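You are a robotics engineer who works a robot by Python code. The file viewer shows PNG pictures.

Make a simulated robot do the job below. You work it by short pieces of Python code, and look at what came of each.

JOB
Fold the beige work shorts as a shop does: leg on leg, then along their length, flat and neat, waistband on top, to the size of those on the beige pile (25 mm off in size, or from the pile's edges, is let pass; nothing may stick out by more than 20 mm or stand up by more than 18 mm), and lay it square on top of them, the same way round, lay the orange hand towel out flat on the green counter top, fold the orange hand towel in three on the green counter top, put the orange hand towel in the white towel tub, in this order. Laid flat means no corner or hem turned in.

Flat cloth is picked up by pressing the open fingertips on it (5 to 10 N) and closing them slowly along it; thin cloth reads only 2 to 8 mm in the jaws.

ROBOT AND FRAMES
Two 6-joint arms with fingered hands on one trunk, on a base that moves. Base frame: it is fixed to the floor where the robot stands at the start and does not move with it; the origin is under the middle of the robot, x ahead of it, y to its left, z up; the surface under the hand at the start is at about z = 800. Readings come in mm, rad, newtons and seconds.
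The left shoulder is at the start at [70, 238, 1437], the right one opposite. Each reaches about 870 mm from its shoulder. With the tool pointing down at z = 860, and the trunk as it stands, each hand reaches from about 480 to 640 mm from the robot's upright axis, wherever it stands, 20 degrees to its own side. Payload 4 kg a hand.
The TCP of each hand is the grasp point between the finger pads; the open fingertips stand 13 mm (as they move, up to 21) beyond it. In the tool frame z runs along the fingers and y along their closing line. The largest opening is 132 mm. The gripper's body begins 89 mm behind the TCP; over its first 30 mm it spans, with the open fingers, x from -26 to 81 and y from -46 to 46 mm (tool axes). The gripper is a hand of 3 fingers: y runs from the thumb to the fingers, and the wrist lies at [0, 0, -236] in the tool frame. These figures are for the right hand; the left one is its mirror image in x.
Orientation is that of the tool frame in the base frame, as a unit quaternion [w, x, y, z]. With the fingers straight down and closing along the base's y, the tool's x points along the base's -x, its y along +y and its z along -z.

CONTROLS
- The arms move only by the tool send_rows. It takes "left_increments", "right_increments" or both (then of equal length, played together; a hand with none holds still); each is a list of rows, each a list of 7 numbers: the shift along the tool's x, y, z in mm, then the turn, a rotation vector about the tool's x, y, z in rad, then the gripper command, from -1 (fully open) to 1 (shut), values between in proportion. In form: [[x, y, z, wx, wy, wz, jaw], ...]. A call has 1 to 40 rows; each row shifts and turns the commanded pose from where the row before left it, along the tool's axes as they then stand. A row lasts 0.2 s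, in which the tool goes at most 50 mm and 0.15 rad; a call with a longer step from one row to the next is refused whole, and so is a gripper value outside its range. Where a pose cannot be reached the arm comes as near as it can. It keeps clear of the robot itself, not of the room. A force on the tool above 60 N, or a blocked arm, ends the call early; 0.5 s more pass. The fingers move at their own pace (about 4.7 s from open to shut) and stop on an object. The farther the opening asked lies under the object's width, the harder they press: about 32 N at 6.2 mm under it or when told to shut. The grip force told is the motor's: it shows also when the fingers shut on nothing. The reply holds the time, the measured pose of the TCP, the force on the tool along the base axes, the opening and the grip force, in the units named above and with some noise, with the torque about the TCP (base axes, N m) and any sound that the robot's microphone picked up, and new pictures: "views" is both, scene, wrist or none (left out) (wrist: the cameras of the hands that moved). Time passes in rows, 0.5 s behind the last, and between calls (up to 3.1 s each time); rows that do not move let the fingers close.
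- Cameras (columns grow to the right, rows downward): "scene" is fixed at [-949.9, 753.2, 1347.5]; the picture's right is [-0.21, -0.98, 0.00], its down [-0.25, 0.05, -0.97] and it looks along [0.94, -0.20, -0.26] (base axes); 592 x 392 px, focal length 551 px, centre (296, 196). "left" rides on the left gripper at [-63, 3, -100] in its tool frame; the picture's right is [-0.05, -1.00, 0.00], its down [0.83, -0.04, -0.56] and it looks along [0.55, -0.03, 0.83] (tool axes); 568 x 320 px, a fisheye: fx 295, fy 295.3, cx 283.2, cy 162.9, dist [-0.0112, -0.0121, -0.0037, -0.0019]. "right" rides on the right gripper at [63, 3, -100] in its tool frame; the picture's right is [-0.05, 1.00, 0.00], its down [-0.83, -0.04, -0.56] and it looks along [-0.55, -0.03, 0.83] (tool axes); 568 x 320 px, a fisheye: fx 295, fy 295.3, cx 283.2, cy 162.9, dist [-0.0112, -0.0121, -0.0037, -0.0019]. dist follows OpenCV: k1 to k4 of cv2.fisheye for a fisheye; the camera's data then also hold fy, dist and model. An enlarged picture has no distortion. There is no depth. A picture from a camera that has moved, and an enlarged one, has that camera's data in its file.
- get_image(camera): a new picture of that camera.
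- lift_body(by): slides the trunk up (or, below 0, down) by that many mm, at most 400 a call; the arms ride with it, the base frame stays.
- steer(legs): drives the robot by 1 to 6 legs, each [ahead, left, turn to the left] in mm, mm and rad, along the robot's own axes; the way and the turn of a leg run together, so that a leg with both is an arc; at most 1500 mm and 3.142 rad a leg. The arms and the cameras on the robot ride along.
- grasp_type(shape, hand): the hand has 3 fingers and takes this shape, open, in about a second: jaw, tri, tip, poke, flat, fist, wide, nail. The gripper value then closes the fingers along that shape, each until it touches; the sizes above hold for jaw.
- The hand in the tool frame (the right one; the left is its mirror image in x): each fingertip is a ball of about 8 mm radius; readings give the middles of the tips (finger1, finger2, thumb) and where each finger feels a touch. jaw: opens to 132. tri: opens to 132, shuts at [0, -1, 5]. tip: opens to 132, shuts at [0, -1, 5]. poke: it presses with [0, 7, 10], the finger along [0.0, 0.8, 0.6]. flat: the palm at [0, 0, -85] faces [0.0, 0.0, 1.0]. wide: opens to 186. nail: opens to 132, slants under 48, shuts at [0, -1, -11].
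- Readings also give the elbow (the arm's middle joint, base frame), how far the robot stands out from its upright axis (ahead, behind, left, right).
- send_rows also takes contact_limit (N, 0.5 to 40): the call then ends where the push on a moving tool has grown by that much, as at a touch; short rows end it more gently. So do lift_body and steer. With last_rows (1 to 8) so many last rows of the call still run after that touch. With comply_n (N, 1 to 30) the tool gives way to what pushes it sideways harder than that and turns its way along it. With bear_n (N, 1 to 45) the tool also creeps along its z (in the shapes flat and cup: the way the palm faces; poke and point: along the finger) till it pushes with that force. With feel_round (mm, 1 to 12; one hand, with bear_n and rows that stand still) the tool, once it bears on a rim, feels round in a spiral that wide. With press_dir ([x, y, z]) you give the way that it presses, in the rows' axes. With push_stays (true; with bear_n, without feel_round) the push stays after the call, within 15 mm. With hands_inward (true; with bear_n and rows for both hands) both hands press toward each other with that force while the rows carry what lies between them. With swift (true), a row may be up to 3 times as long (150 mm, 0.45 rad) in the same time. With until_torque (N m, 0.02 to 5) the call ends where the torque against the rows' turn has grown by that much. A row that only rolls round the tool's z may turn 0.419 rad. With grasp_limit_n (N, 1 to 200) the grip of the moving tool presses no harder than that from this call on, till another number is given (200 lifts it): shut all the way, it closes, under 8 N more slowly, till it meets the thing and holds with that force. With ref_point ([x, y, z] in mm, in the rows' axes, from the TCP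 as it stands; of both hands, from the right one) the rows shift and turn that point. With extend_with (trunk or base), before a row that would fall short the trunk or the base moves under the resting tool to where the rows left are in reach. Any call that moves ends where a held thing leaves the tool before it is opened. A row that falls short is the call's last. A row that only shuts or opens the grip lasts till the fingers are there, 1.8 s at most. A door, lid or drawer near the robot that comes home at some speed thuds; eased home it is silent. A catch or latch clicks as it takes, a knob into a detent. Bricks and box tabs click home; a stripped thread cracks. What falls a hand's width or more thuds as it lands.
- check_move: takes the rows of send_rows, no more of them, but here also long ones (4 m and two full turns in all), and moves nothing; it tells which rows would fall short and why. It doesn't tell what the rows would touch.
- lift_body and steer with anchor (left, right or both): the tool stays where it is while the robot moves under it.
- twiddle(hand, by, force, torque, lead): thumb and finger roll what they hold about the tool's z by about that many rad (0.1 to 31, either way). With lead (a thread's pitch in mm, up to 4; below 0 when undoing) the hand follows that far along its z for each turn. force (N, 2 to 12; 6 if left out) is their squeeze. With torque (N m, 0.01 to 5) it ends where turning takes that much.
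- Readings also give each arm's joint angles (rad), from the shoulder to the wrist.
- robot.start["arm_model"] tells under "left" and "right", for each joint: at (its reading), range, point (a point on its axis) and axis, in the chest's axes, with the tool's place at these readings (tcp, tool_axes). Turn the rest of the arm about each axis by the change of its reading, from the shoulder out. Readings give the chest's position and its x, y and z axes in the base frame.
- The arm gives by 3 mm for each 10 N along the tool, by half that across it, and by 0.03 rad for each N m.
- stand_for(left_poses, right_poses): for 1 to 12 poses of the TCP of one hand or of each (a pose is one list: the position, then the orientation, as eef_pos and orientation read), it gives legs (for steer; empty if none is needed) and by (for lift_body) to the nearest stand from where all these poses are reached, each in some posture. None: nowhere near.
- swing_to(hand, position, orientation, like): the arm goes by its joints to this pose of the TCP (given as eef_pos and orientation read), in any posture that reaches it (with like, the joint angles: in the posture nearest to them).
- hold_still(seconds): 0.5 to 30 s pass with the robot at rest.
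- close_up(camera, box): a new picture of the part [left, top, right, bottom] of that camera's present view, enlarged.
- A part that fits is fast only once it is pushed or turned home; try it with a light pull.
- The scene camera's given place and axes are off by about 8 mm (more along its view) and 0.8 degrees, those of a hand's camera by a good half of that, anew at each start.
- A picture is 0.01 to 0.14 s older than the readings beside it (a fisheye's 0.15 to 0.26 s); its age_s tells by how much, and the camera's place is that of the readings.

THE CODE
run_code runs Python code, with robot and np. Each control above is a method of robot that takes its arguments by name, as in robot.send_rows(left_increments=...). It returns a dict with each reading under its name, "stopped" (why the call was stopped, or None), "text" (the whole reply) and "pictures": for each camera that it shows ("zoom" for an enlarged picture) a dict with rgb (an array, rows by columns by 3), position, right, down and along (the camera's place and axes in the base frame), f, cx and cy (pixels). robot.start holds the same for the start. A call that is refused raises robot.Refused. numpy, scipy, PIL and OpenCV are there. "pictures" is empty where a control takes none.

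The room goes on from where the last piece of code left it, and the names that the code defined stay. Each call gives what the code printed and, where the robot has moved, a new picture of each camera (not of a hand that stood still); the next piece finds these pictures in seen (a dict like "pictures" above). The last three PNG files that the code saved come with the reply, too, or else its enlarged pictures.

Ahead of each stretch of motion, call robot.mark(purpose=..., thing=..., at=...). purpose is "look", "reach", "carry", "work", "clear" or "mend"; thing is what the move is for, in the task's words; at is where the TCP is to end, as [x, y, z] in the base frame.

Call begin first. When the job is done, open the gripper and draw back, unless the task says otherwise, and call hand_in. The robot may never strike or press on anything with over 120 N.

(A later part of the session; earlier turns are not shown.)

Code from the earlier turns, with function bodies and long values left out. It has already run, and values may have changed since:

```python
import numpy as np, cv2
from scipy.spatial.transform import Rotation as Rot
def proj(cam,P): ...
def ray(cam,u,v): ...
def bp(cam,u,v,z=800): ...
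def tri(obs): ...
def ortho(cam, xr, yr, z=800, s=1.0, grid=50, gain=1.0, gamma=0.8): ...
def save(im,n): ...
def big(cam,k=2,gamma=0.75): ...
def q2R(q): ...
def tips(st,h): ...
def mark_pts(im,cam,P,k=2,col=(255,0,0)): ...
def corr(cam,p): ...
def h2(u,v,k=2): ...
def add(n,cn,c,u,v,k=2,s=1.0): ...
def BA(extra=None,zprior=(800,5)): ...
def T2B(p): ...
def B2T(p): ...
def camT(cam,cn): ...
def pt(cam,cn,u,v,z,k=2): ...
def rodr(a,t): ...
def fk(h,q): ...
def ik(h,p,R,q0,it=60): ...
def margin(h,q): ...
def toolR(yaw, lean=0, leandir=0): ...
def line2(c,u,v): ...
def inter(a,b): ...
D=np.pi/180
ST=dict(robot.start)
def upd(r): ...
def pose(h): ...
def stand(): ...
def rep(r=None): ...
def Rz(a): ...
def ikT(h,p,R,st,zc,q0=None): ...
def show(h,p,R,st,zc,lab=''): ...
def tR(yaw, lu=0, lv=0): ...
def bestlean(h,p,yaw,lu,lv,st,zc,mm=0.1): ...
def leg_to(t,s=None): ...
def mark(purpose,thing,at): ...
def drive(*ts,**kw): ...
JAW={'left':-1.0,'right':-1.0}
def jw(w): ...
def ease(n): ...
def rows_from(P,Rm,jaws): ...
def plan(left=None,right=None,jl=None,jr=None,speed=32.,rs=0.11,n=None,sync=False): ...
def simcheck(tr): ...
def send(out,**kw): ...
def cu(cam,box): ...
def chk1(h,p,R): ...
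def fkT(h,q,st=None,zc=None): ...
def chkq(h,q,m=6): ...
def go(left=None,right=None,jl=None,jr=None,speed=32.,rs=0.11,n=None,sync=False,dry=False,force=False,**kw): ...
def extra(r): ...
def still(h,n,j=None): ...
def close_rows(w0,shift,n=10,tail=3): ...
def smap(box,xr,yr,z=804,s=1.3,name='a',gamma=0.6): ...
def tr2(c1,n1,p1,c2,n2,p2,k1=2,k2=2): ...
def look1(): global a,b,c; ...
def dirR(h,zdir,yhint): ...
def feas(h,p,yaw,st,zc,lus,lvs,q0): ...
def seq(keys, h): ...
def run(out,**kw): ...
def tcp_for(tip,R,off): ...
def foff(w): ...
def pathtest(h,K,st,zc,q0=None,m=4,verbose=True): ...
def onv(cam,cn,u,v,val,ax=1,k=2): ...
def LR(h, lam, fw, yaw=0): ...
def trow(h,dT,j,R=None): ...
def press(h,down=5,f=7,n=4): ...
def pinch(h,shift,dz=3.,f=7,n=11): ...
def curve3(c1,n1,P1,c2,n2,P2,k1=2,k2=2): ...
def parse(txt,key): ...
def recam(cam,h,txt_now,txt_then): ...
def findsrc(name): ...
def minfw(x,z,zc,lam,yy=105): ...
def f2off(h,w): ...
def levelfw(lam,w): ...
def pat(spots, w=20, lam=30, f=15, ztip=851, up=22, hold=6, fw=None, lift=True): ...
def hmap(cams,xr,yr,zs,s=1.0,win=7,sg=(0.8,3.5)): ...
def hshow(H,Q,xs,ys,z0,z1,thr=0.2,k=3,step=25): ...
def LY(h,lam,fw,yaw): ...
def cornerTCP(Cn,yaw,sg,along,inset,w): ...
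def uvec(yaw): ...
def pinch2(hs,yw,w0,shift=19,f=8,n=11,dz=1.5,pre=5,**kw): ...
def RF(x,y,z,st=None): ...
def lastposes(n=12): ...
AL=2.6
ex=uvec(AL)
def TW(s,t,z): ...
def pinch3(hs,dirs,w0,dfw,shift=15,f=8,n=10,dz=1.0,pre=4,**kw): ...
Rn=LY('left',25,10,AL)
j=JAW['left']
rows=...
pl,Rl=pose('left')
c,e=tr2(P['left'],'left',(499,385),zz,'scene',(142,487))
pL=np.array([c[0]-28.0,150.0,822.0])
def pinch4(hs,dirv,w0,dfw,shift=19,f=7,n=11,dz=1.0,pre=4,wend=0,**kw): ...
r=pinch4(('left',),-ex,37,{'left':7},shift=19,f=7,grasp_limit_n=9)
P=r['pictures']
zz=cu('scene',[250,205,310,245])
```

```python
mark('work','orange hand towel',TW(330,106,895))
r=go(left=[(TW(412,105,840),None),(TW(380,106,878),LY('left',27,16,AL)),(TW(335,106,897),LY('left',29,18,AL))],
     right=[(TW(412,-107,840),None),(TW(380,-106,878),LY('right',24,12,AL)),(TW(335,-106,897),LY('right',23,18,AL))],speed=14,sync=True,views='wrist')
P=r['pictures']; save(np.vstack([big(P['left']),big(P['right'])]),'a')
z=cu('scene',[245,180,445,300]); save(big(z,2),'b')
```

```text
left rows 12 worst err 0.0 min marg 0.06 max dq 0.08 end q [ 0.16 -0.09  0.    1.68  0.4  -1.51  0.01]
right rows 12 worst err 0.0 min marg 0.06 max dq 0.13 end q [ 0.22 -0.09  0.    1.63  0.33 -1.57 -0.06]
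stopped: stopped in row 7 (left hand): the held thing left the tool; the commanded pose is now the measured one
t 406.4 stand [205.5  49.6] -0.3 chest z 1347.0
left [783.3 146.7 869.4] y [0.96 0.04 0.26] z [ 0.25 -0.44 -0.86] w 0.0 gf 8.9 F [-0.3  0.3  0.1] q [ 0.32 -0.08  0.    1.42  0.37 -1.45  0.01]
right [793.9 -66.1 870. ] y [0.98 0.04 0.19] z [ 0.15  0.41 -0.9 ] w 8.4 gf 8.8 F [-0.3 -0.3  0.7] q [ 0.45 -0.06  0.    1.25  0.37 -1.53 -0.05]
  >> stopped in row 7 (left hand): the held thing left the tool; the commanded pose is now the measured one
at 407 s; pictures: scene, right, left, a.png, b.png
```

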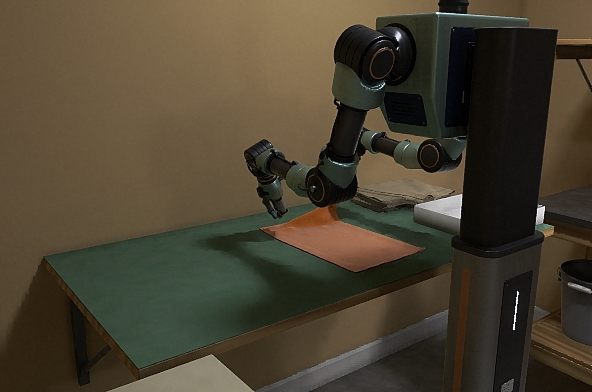

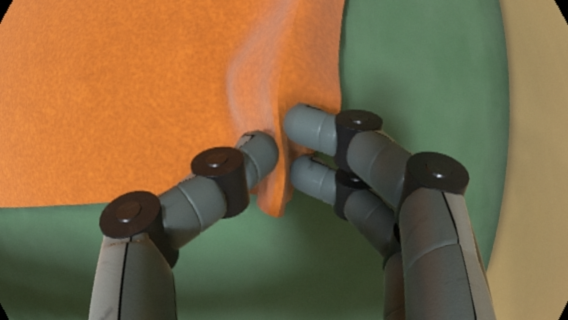

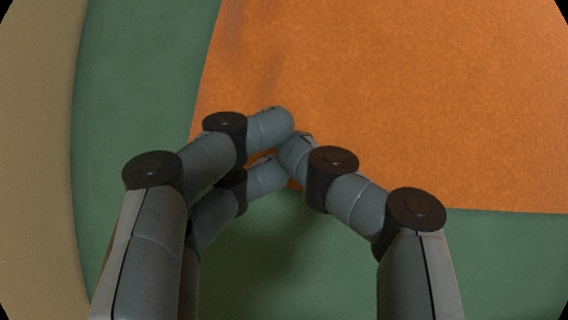

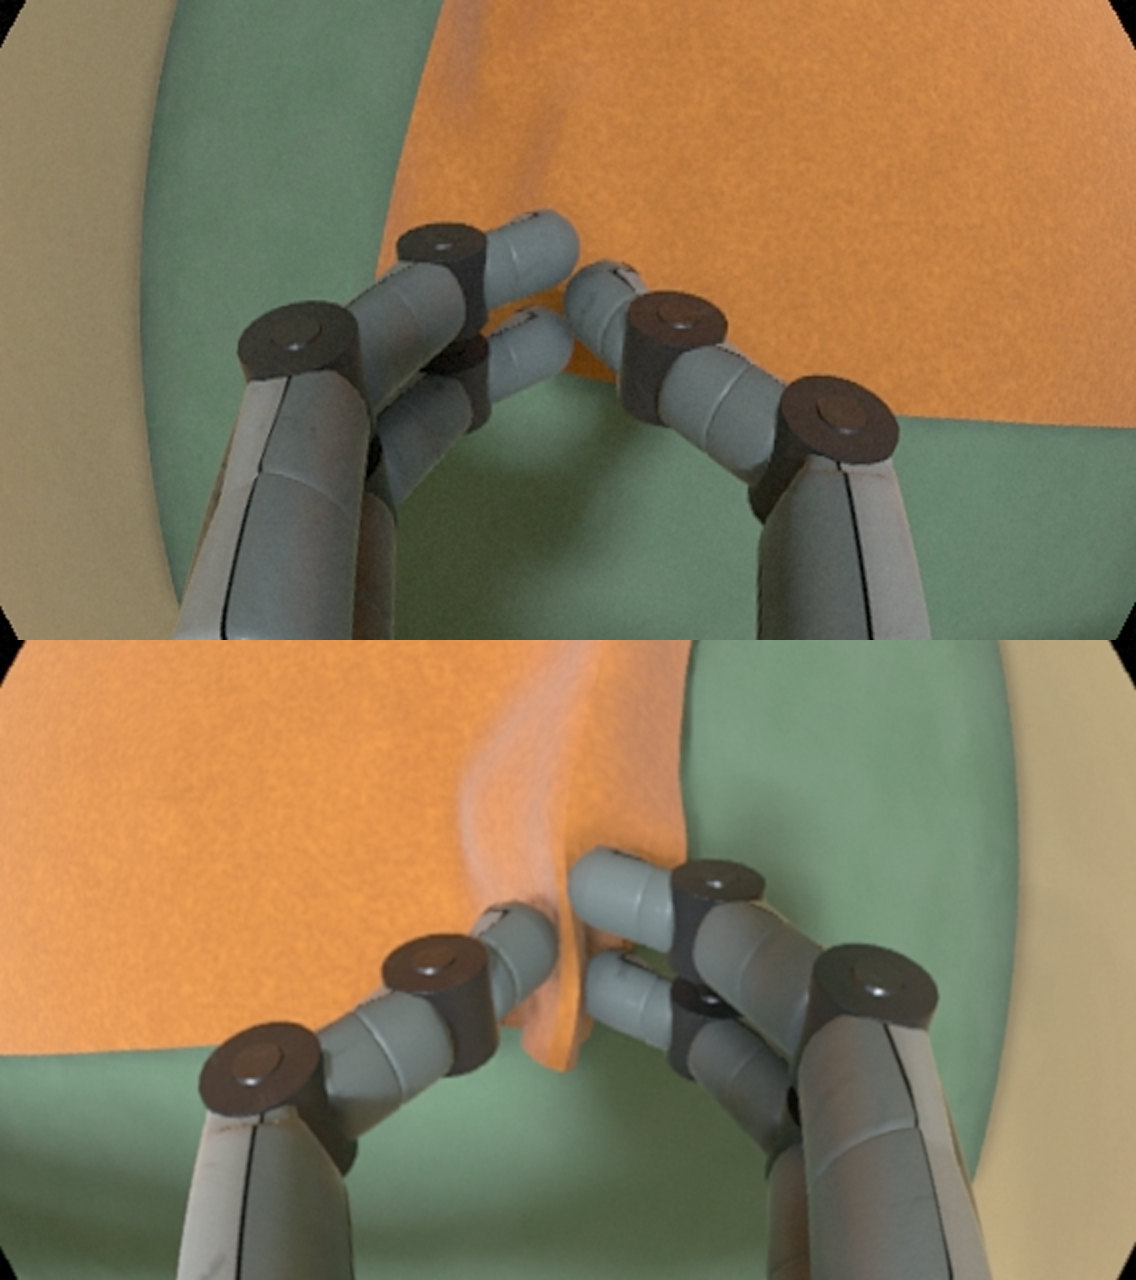

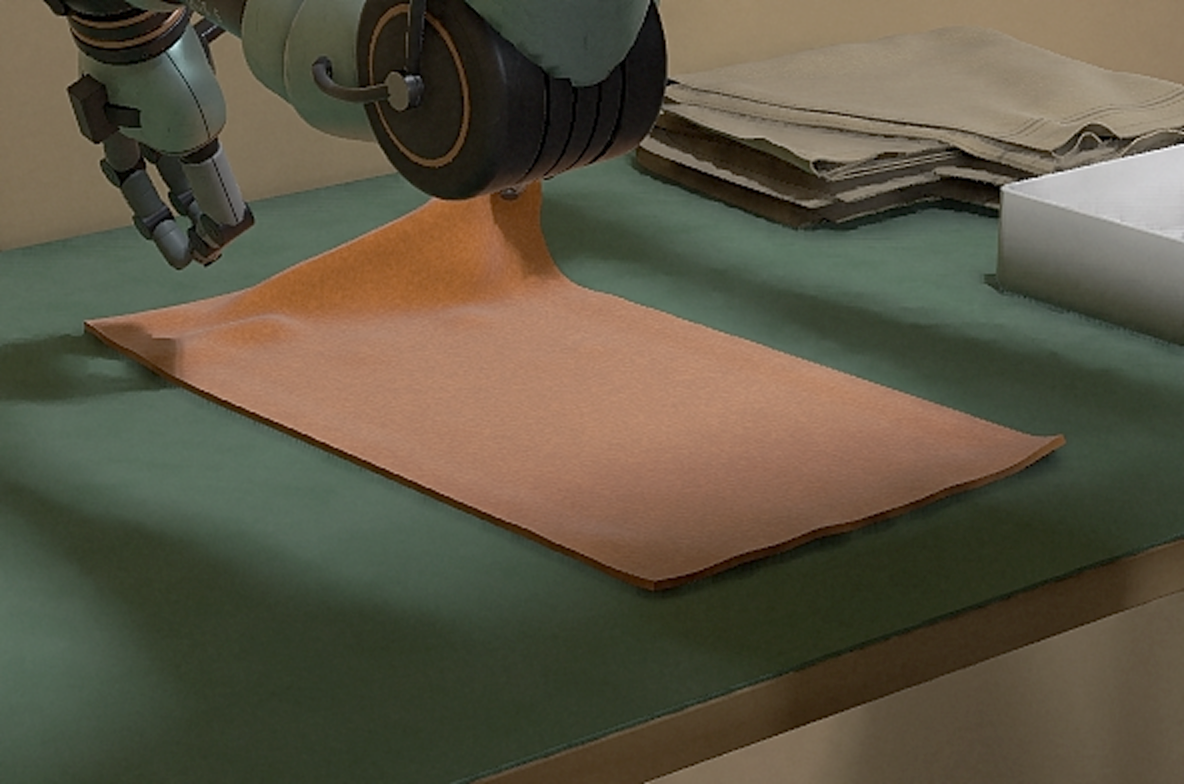

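```python
FL=pt(z,'scene',86,321,805.6); NL=pt(z,'scene',655,582,805.5); NR=pt(z,'scene',1060,436,813); print(FL,NL,NR)
print('left edge',pt(P['left'],'left',900,415,805),pt(P['left'],'left',1100,426,805),pt(P['left'],'left',590,378,805),'hem',pt(P['left'],'left',378,275,805),pt(P['left'],'left',400,170,805))
print('right edge',pt(P['right'],'right',190,1046-640,805),pt(P['right'],'right',10,1053-640,805))
print(JAW)
```

```text
[870.9 159.2 805.6] [416.6 162.2 805.5] [ 422.2 -107.9  813. ]
left edge [689.6 173.2 805. ] [599.2 170.2 805. ] [791.3 173.9 805. ] hem [871.  148.5 805. ] [865.5 110.9 805. ]
right edge [ 677.8 -101.3  805. ] [ 578.3 -106.3  805. ]
{'left': 1.0, 'right': 1.0}
at 407 s; pictures: none, as the robot has not moved
```

```python
pL=np.array([832,145.0,823.0])
mark('mend','orange hand towel',pL)
r=go(left=[(pL+[-6,0,28],LY('left',22.5,8,2)),(pL+[0,0,4],LY('left',22,6,2))],jl=jw(48),speed=12,views='wrist')
P=r['pictures']; save(big(P['left']),'a')
zz=cu('scene',[250,205,310,245]); save(big(zz,2),'b')
print([B2T(np.array(t)).round(1) for t in tips(ST,'left')])
```

```text
left rows 9 worst err 0.0 min marg 0.06 max dq 0.11 end q [ 0.69 -0.09  0.    0.74  0.32 -1.3   0.  ]
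stopped: None
t 409.7 stand [205.5  49.6] -0.3 chest z 1347.0
left [830.7 145.1 827.8] y [0.99 0.03 0.11] z [ 0.11 -0.37 -0.92] w 46.4 gf 0.0 F [-0.   0.7  0.2] q [ 0.64 -0.09  0.    0.82  0.31 -1.34  0.02]
right [793.5 -66.3 870. ] y [0.98 0.04 0.19] z [ 0.15  0.41 -0.9 ] w 8.4 gf 9.4 F [-0.5 -0.3  0.8] q [ 0.45 -0.06  0.    1.26  0.37 -1.53 -0.05]
[array([863.2, 132.9, 830. ]), array([863.4, 155.3, 821.3]), array([798. , 142.5, 821.1])]
at 410 s; pictures: scene, left, a.png, b.png
```

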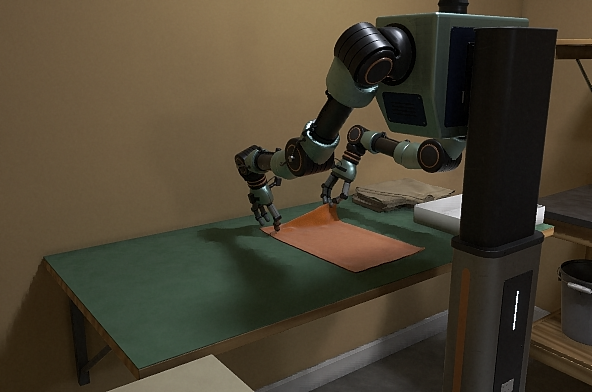

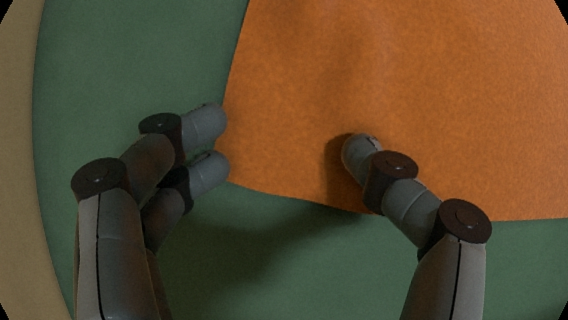

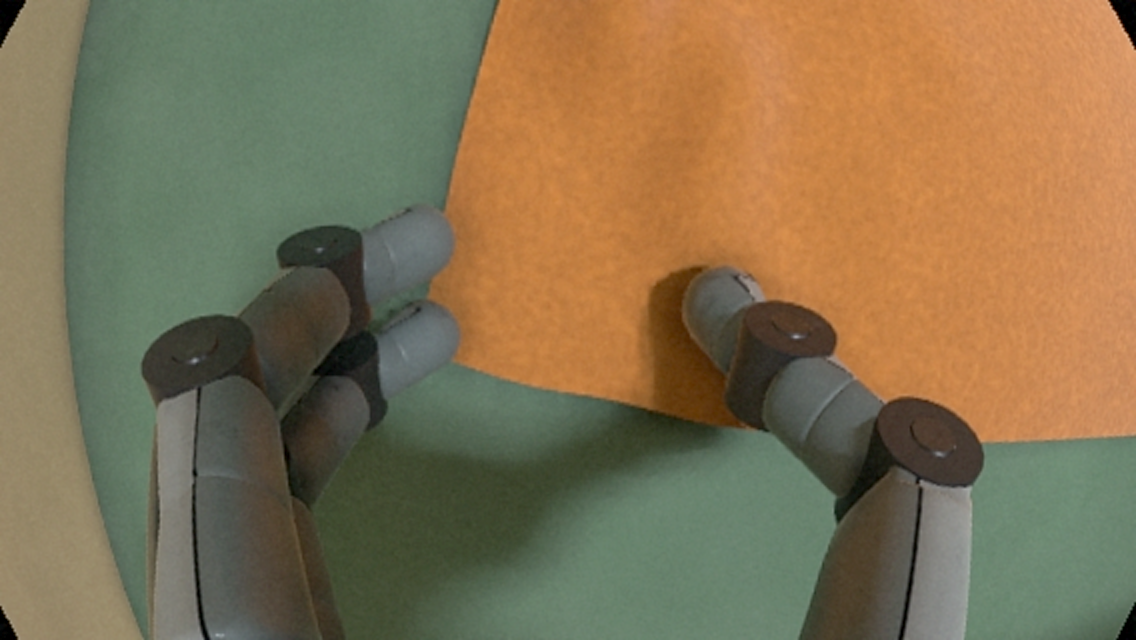

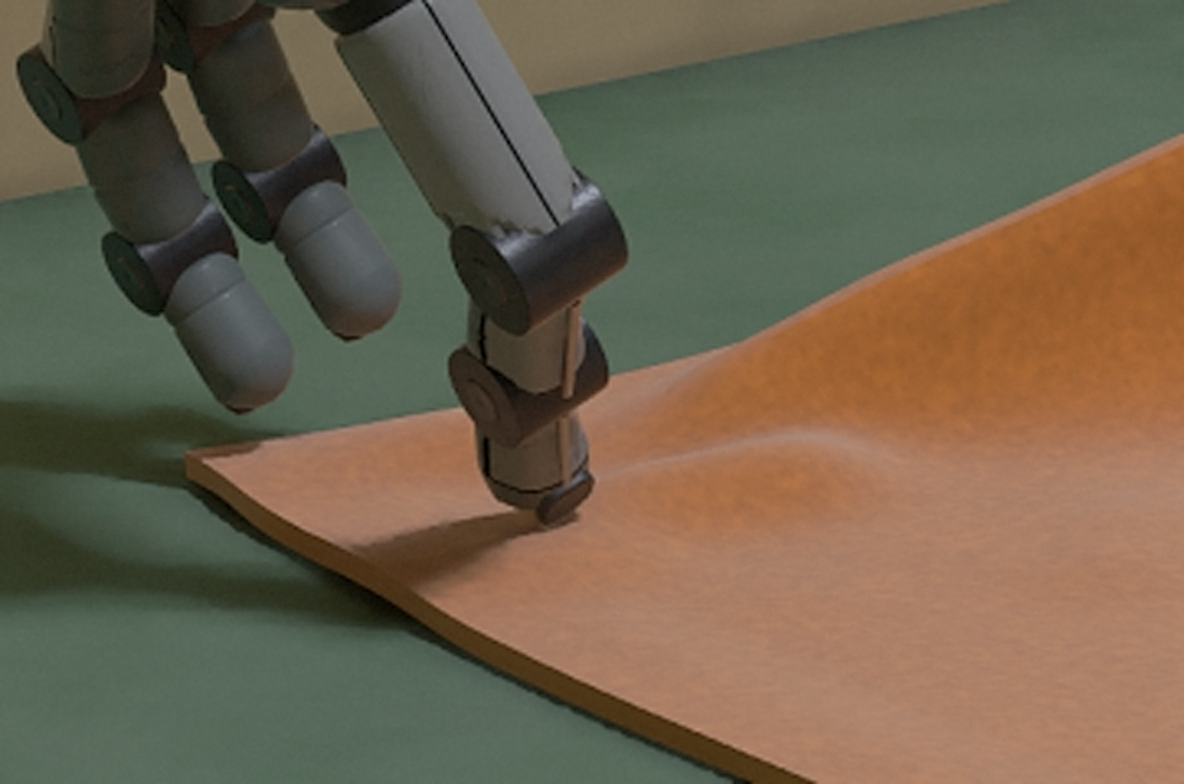

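```python
r=go(left=[((831,137,821.5),LY('left',23,6.5,-7))],speed=8,views='none')
print([B2T(np.array(t)).round(1) for t in tips(ST,'left')])
r=pinch4(('left',),-uvec(-7),48,{'left':4},shift=24,f=8,n=13,grasp_limit_n=9)
P=r['pictures']; save(big(P['left']),'a')
zz=cu('scene',[250,205,310,245]); save(big(zz,2),'b')
```

```text
left rows 3 worst err 0.0 min marg 0.06 max dq 0.11 end q [ 0.78 -0.08  0.    0.54  0.37 -1.26 -0.18]
stopped: None
t 411.0 stand [205.5  49.6] -0.3 chest z 1347.1
left [831.7 136.9 821.4] y [ 0.99 -0.12  0.11] z [ 0.06 -0.4  -0.91] w 46.7 gf 0.2 F [-0.4  0.2  0.7] q [ 0.74 -0.08  0.    0.63  0.36 -1.3  -0.17]
right [793.2 -66.4 870.1] y [0.98 0.04 0.19] z [ 0.15  0.41 -0.9 ] w 8.4 gf 9.0 F [-0.3 -0.3  0.8] q [ 0.44 -0.06  0.    1.26  0.37 -1.53 -0.05]
[array([861.9, 119.7, 824.2]), array([865.7, 141.6, 815. ]), array([799.1, 139.4, 814.5])]
stopped: None
t 415.3 stand [205.5  49.6] -0.3 chest z 1347.1
left [811.5 136.1 817. ] y [ 0.97 -0.12  0.19] z [ 0.13 -0.4  -0.91] w 12.5 gf 8.9 F [2.1 0.2 9.8] q [ 0.55 -0.1   0.    0.92  0.33 -1.33 -0.16]
right [793.1 -66.5 870.2] y [0.98 0.04 0.19] z [ 0.15  0.41 -0.9 ] w 8.4 gf 9.2 F [-0.2 -0.5  0.7] q [ 0.45 -0.06  0.    1.25  0.37 -1.53 -0.05]
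  >> left_mean force: [1.77, 1.3, 10.09]
  >> right_mean force: [-0.15, -0.53, 0.77]
[array([817.2, 122.8, 820.3]), array([826.9, 143.3, 811.7]), array([801.4, 136.4, 813.9])]
at 415 s; pictures: scene, left, a.png, b.png
```

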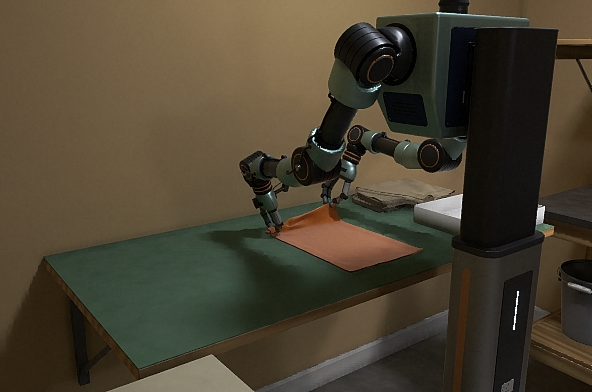

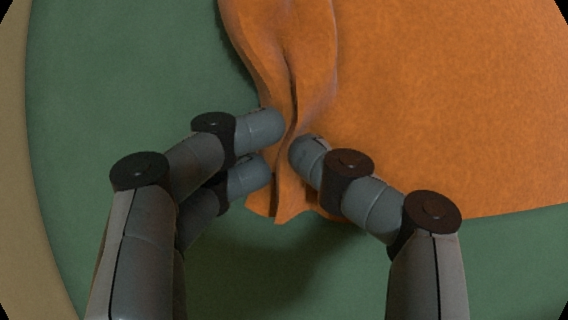

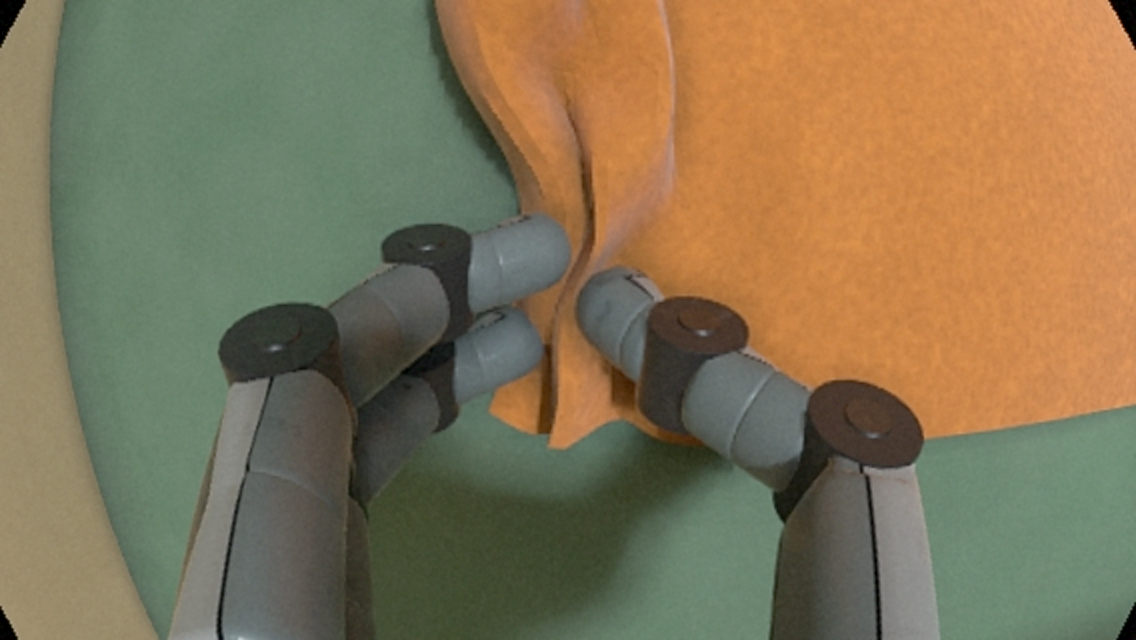

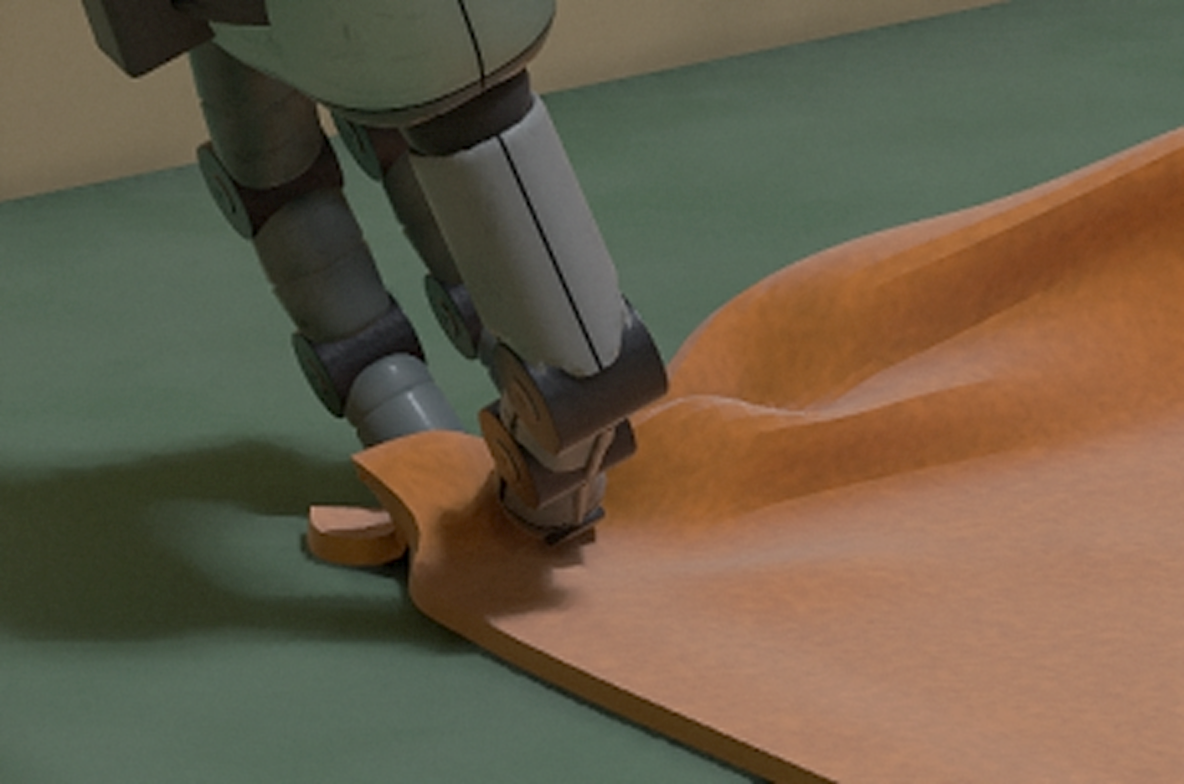

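```python
mark('work','orange hand towel',[752,143,888])
r=go(left=[((808,139,838),None),((783,143,868),LY('left',26,13,0)),((752,142,886),LY('left',29,17,2))],
     right=[((793,-66.5,871),None),((788,-66.5,876),None),((765,-67.5,894),LY('right',23,17,2))],speed=12,sync=True,views='wrist')
P=r['pictures']; save(np.vstack([big(P['left']),big(P['right'])]),'a')
z=cu('scene',[245,180,445,300]); save(big(z,2),'b')
save(np.hstack([ortho(camT(P['left'],'left'),(380,880),(-150,250),z=805,s=1.5),ortho(camT(P['right'],'right'),(380,880),(-150,250),z=805,s=1.5)]),'c')
```

```text
left rows 12 worst err 0.0 min marg 0.05 max dq 0.09 end q [ 0.22 -0.08  0.    1.57  0.41 -1.49 -0.  ]
right rows 12 worst err 0.0 min marg 0.07 max dq 0.08 end q [ 0.29 -0.08  0.    1.54  0.33 -1.55 -0.05]
stopped: None
t 418.7 stand [205.5  49.6] -0.3 chest z 1347.0
left [748.4 141.6 881.2] y [0.96 0.03 0.28] z [ 0.26 -0.48 -0.84] w 7.8 gf 8.9 F [-0.2  0.3  0.1] q [ 0.2  -0.08  0.    1.59  0.42 -1.49  0.  ]
right [765.9 -67.2 893.1] y [0.96 0.04 0.29] z [ 0.25  0.4  -0.88] w 7.8 gf 8.8 F [ 0.1 -0.4  0.7] q [ 0.29 -0.09  0.    1.54  0.33 -1.56 -0.05]
at 419 s; pictures: scene, right, left, a.png, b.png, c.png
```

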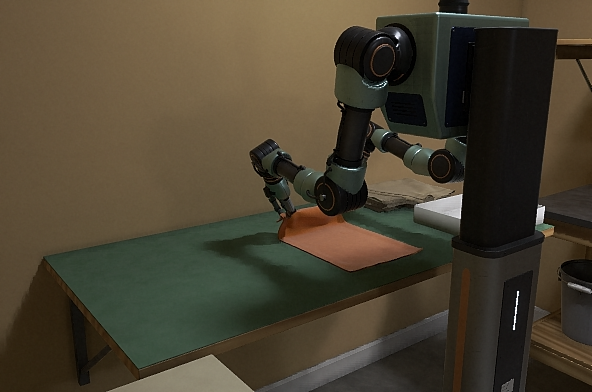

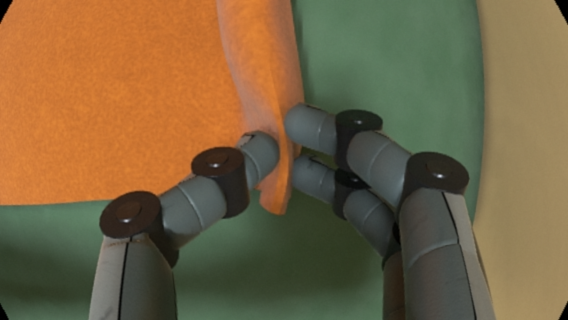

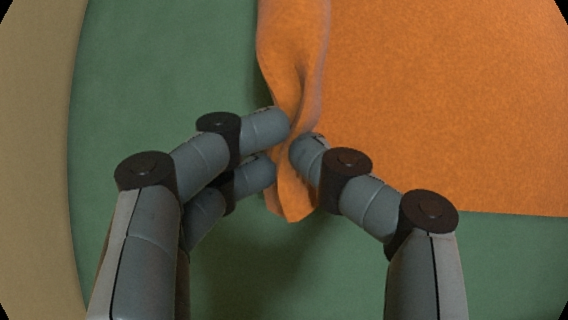

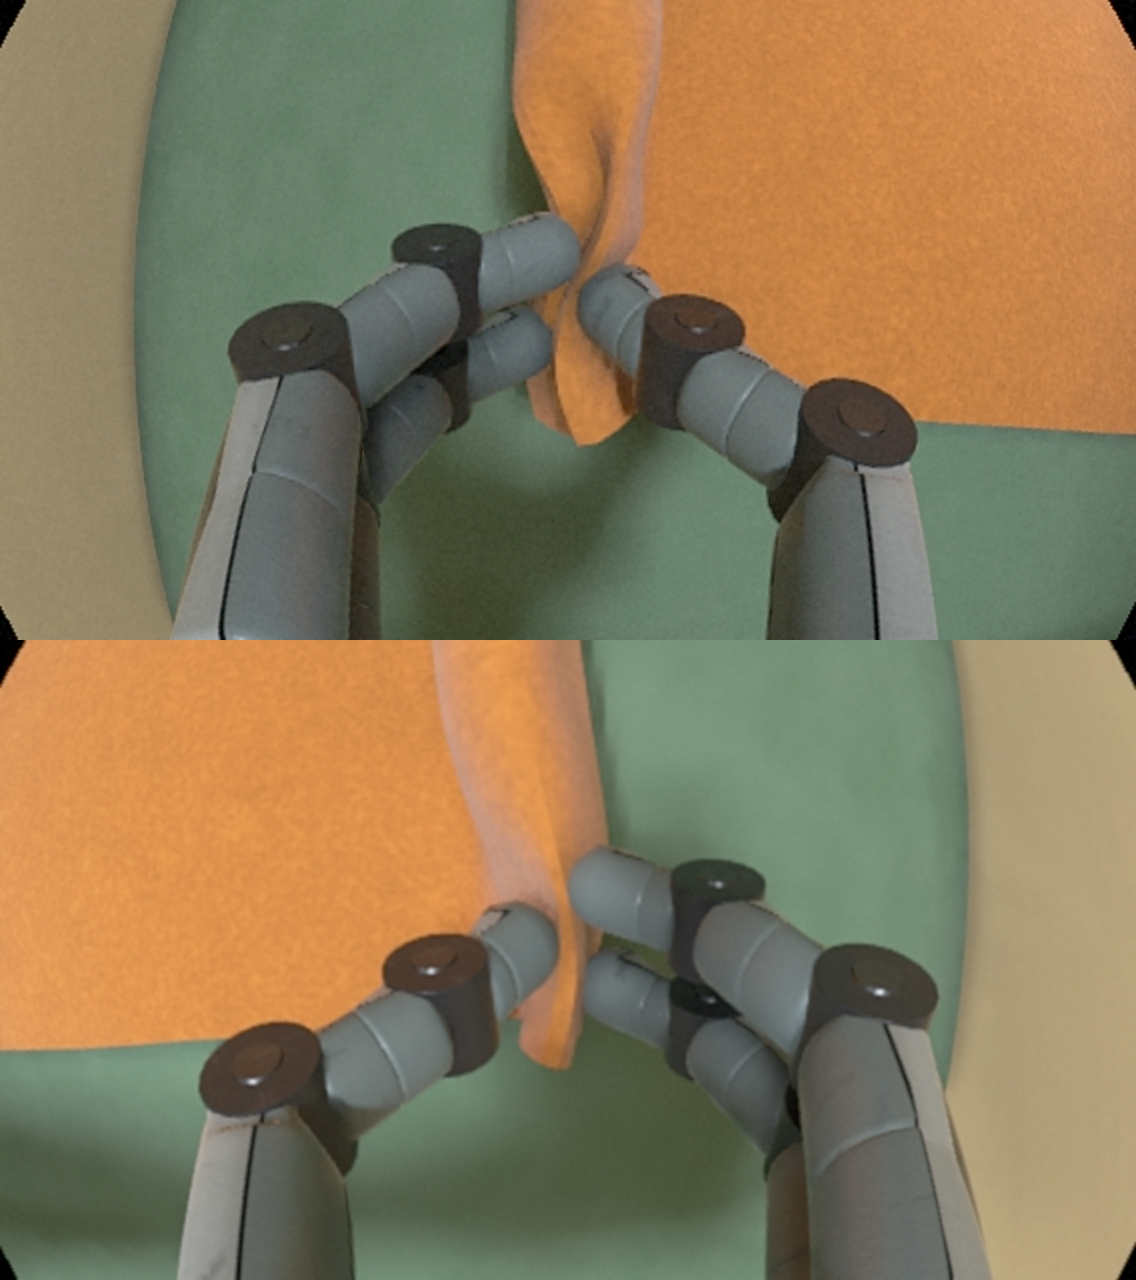

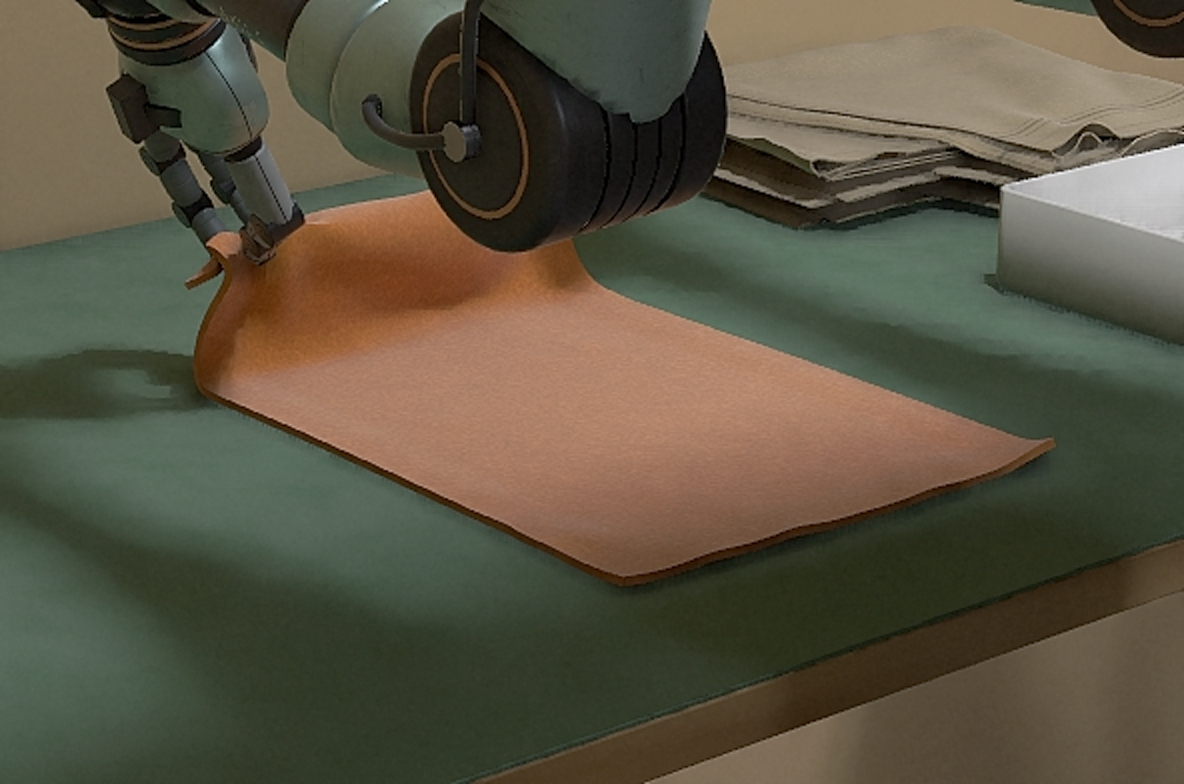

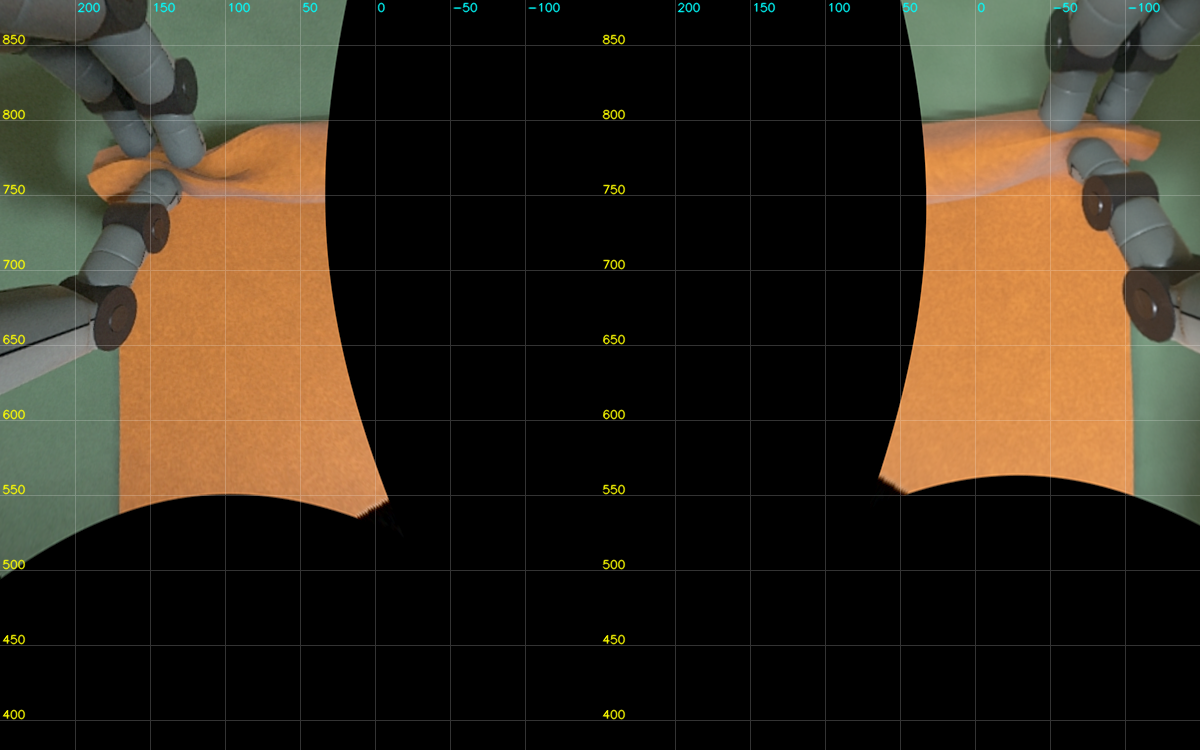

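```python
NL=pt(z,'scene',625,577,805.5); NR=pt(z,'scene',1052,439,813); print(NL,NR)
zz=cu('scene',[265,205,310,255]); save(big(zz,2),'a')
pl_=[(625,577),(400,476),(212,393),(200,380),(198,355),(207,315),(222,283),(226,265),(212,243),(216,265),(188,284)]
Q=np.array([onv(z,'scene',*p,170.5,1) for p in pl_]); print(Q.round(0)); print(np.cumsum(np.linalg.norm(np.diff(Q,axis=0),axis=1)).round(0))
for px in ((930,422),(1130,434)): print(pt(P['left'],'left',*px,805))
for px in ((190,1040-640),(10,1050-640)): print(pt(P['right'],'right',*px,805))
```

```text
[428.5 168.9 805.5] [ 421.7 -101.5  813. ]
[[427. 170. 806.]
 [584. 170. 806.]
 [737. 170. 804.]
 [748. 170. 808.]
 [749. 170. 821.]
 [741. 170. 845.]
 [728. 170. 865.]
 [724. 170. 875.]
 [736. 170. 884.]
 [733. 170. 873.]
 [758. 170. 857.]]
[157. 310. 321. 335. 359. 384. 394. 409. 420. 450.]
[642.4 171.  805. ]
[541.3 170.9 805. ]
[ 652.2 -103.3  805. ]
[ 557.1 -105.6  805. ]
at 419 s; pictures: a.png
```

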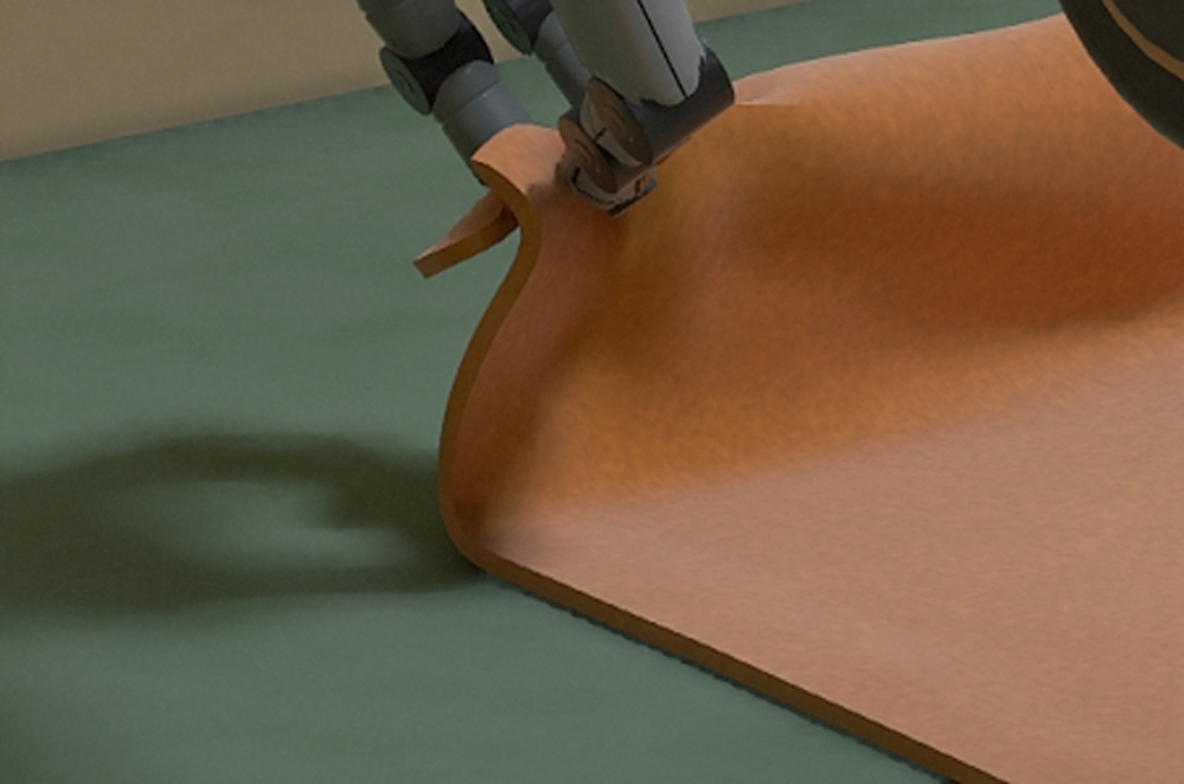

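```python
AL=0.0; ex=uvec(AL); ey=uvec(AL+90); N0=np.array([426.,32.5,0])
mark('work','orange hand towel',[651,140.5,826])
r=go(left=[((718,141,883),LY('left',30,22,0)),((680,140.5,867),LY('left',31,29,0)),((657,140.5,843),LY('left',31,34,0)),((651,140.5,827),LY('left',31,36,0))],
     right=[((720,-71,896),LY('right',23,22,0)),((672,-74,875),LY('right',23,29,0)),((645,-75,846),LY('right',23,34,0)),((638,-75,827),LY('right',23,36,0))],speed=12,sync=True,views='wrist')
P=r['pictures']; save(np.vstack([big(P['left']),big(P['right'])]),'a')
z=cu('scene',[265,200,385,280]); save(big(z,2),'b')
save(np.hstack([ortho(camT(P['left'],'left'),(380,800),(-150,250),z=808,s=2),ortho(camT(P['right'],'right'),(380,800),(-150,250),z=808,s=2)]),'c')
for h in ('left','right'): print([B2T(np.array(t)).round(1) for t in tips(ST,h)])
```

```text
left rows 17 worst err 0.0 min marg 0.07 max dq 0.05 end q [-0.27 -0.08  0.    1.8   0.58 -1.02 -0.4 ]
right rows 17 worst err 0.0 min marg 0.04 max dq 0.06 end q [-0.34 -0.09  0.    1.89  0.42 -1.01 -0.32]
stopped: None
t 423.4 stand [205.5  49.6] -0.3 chest z 1347.1
left [652.2 140.1 825.8] y [0.81 0.01 0.59] z [ 0.51 -0.51 -0.69] w 6.1 gf 8.6 F [-1.2  0.2  1.2] q [-0.27 -0.08  0.    1.81  0.57 -1.02 -0.39]
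right [637.4 -74.9 827.9] y [ 0.81 -0.    0.59] z [ 0.54  0.39 -0.75] w 6.1 gf 9.1 F [-0.4 -0.1  0.6] q [-0.34 -0.1   0.    1.91  0.41 -1.   -0.32]
[array([656.4, 127.9, 832.5]), array([666.4, 147.8, 823.2]), array([645.8, 139. , 819.1])]
[array([644. , -62.5, 833. ]), array([651.3, -84.2, 825.9]), array([631.2, -73.6, 821.2])]
at 423 s; pictures: scene, right, left, a.png, b.png, c.png
```

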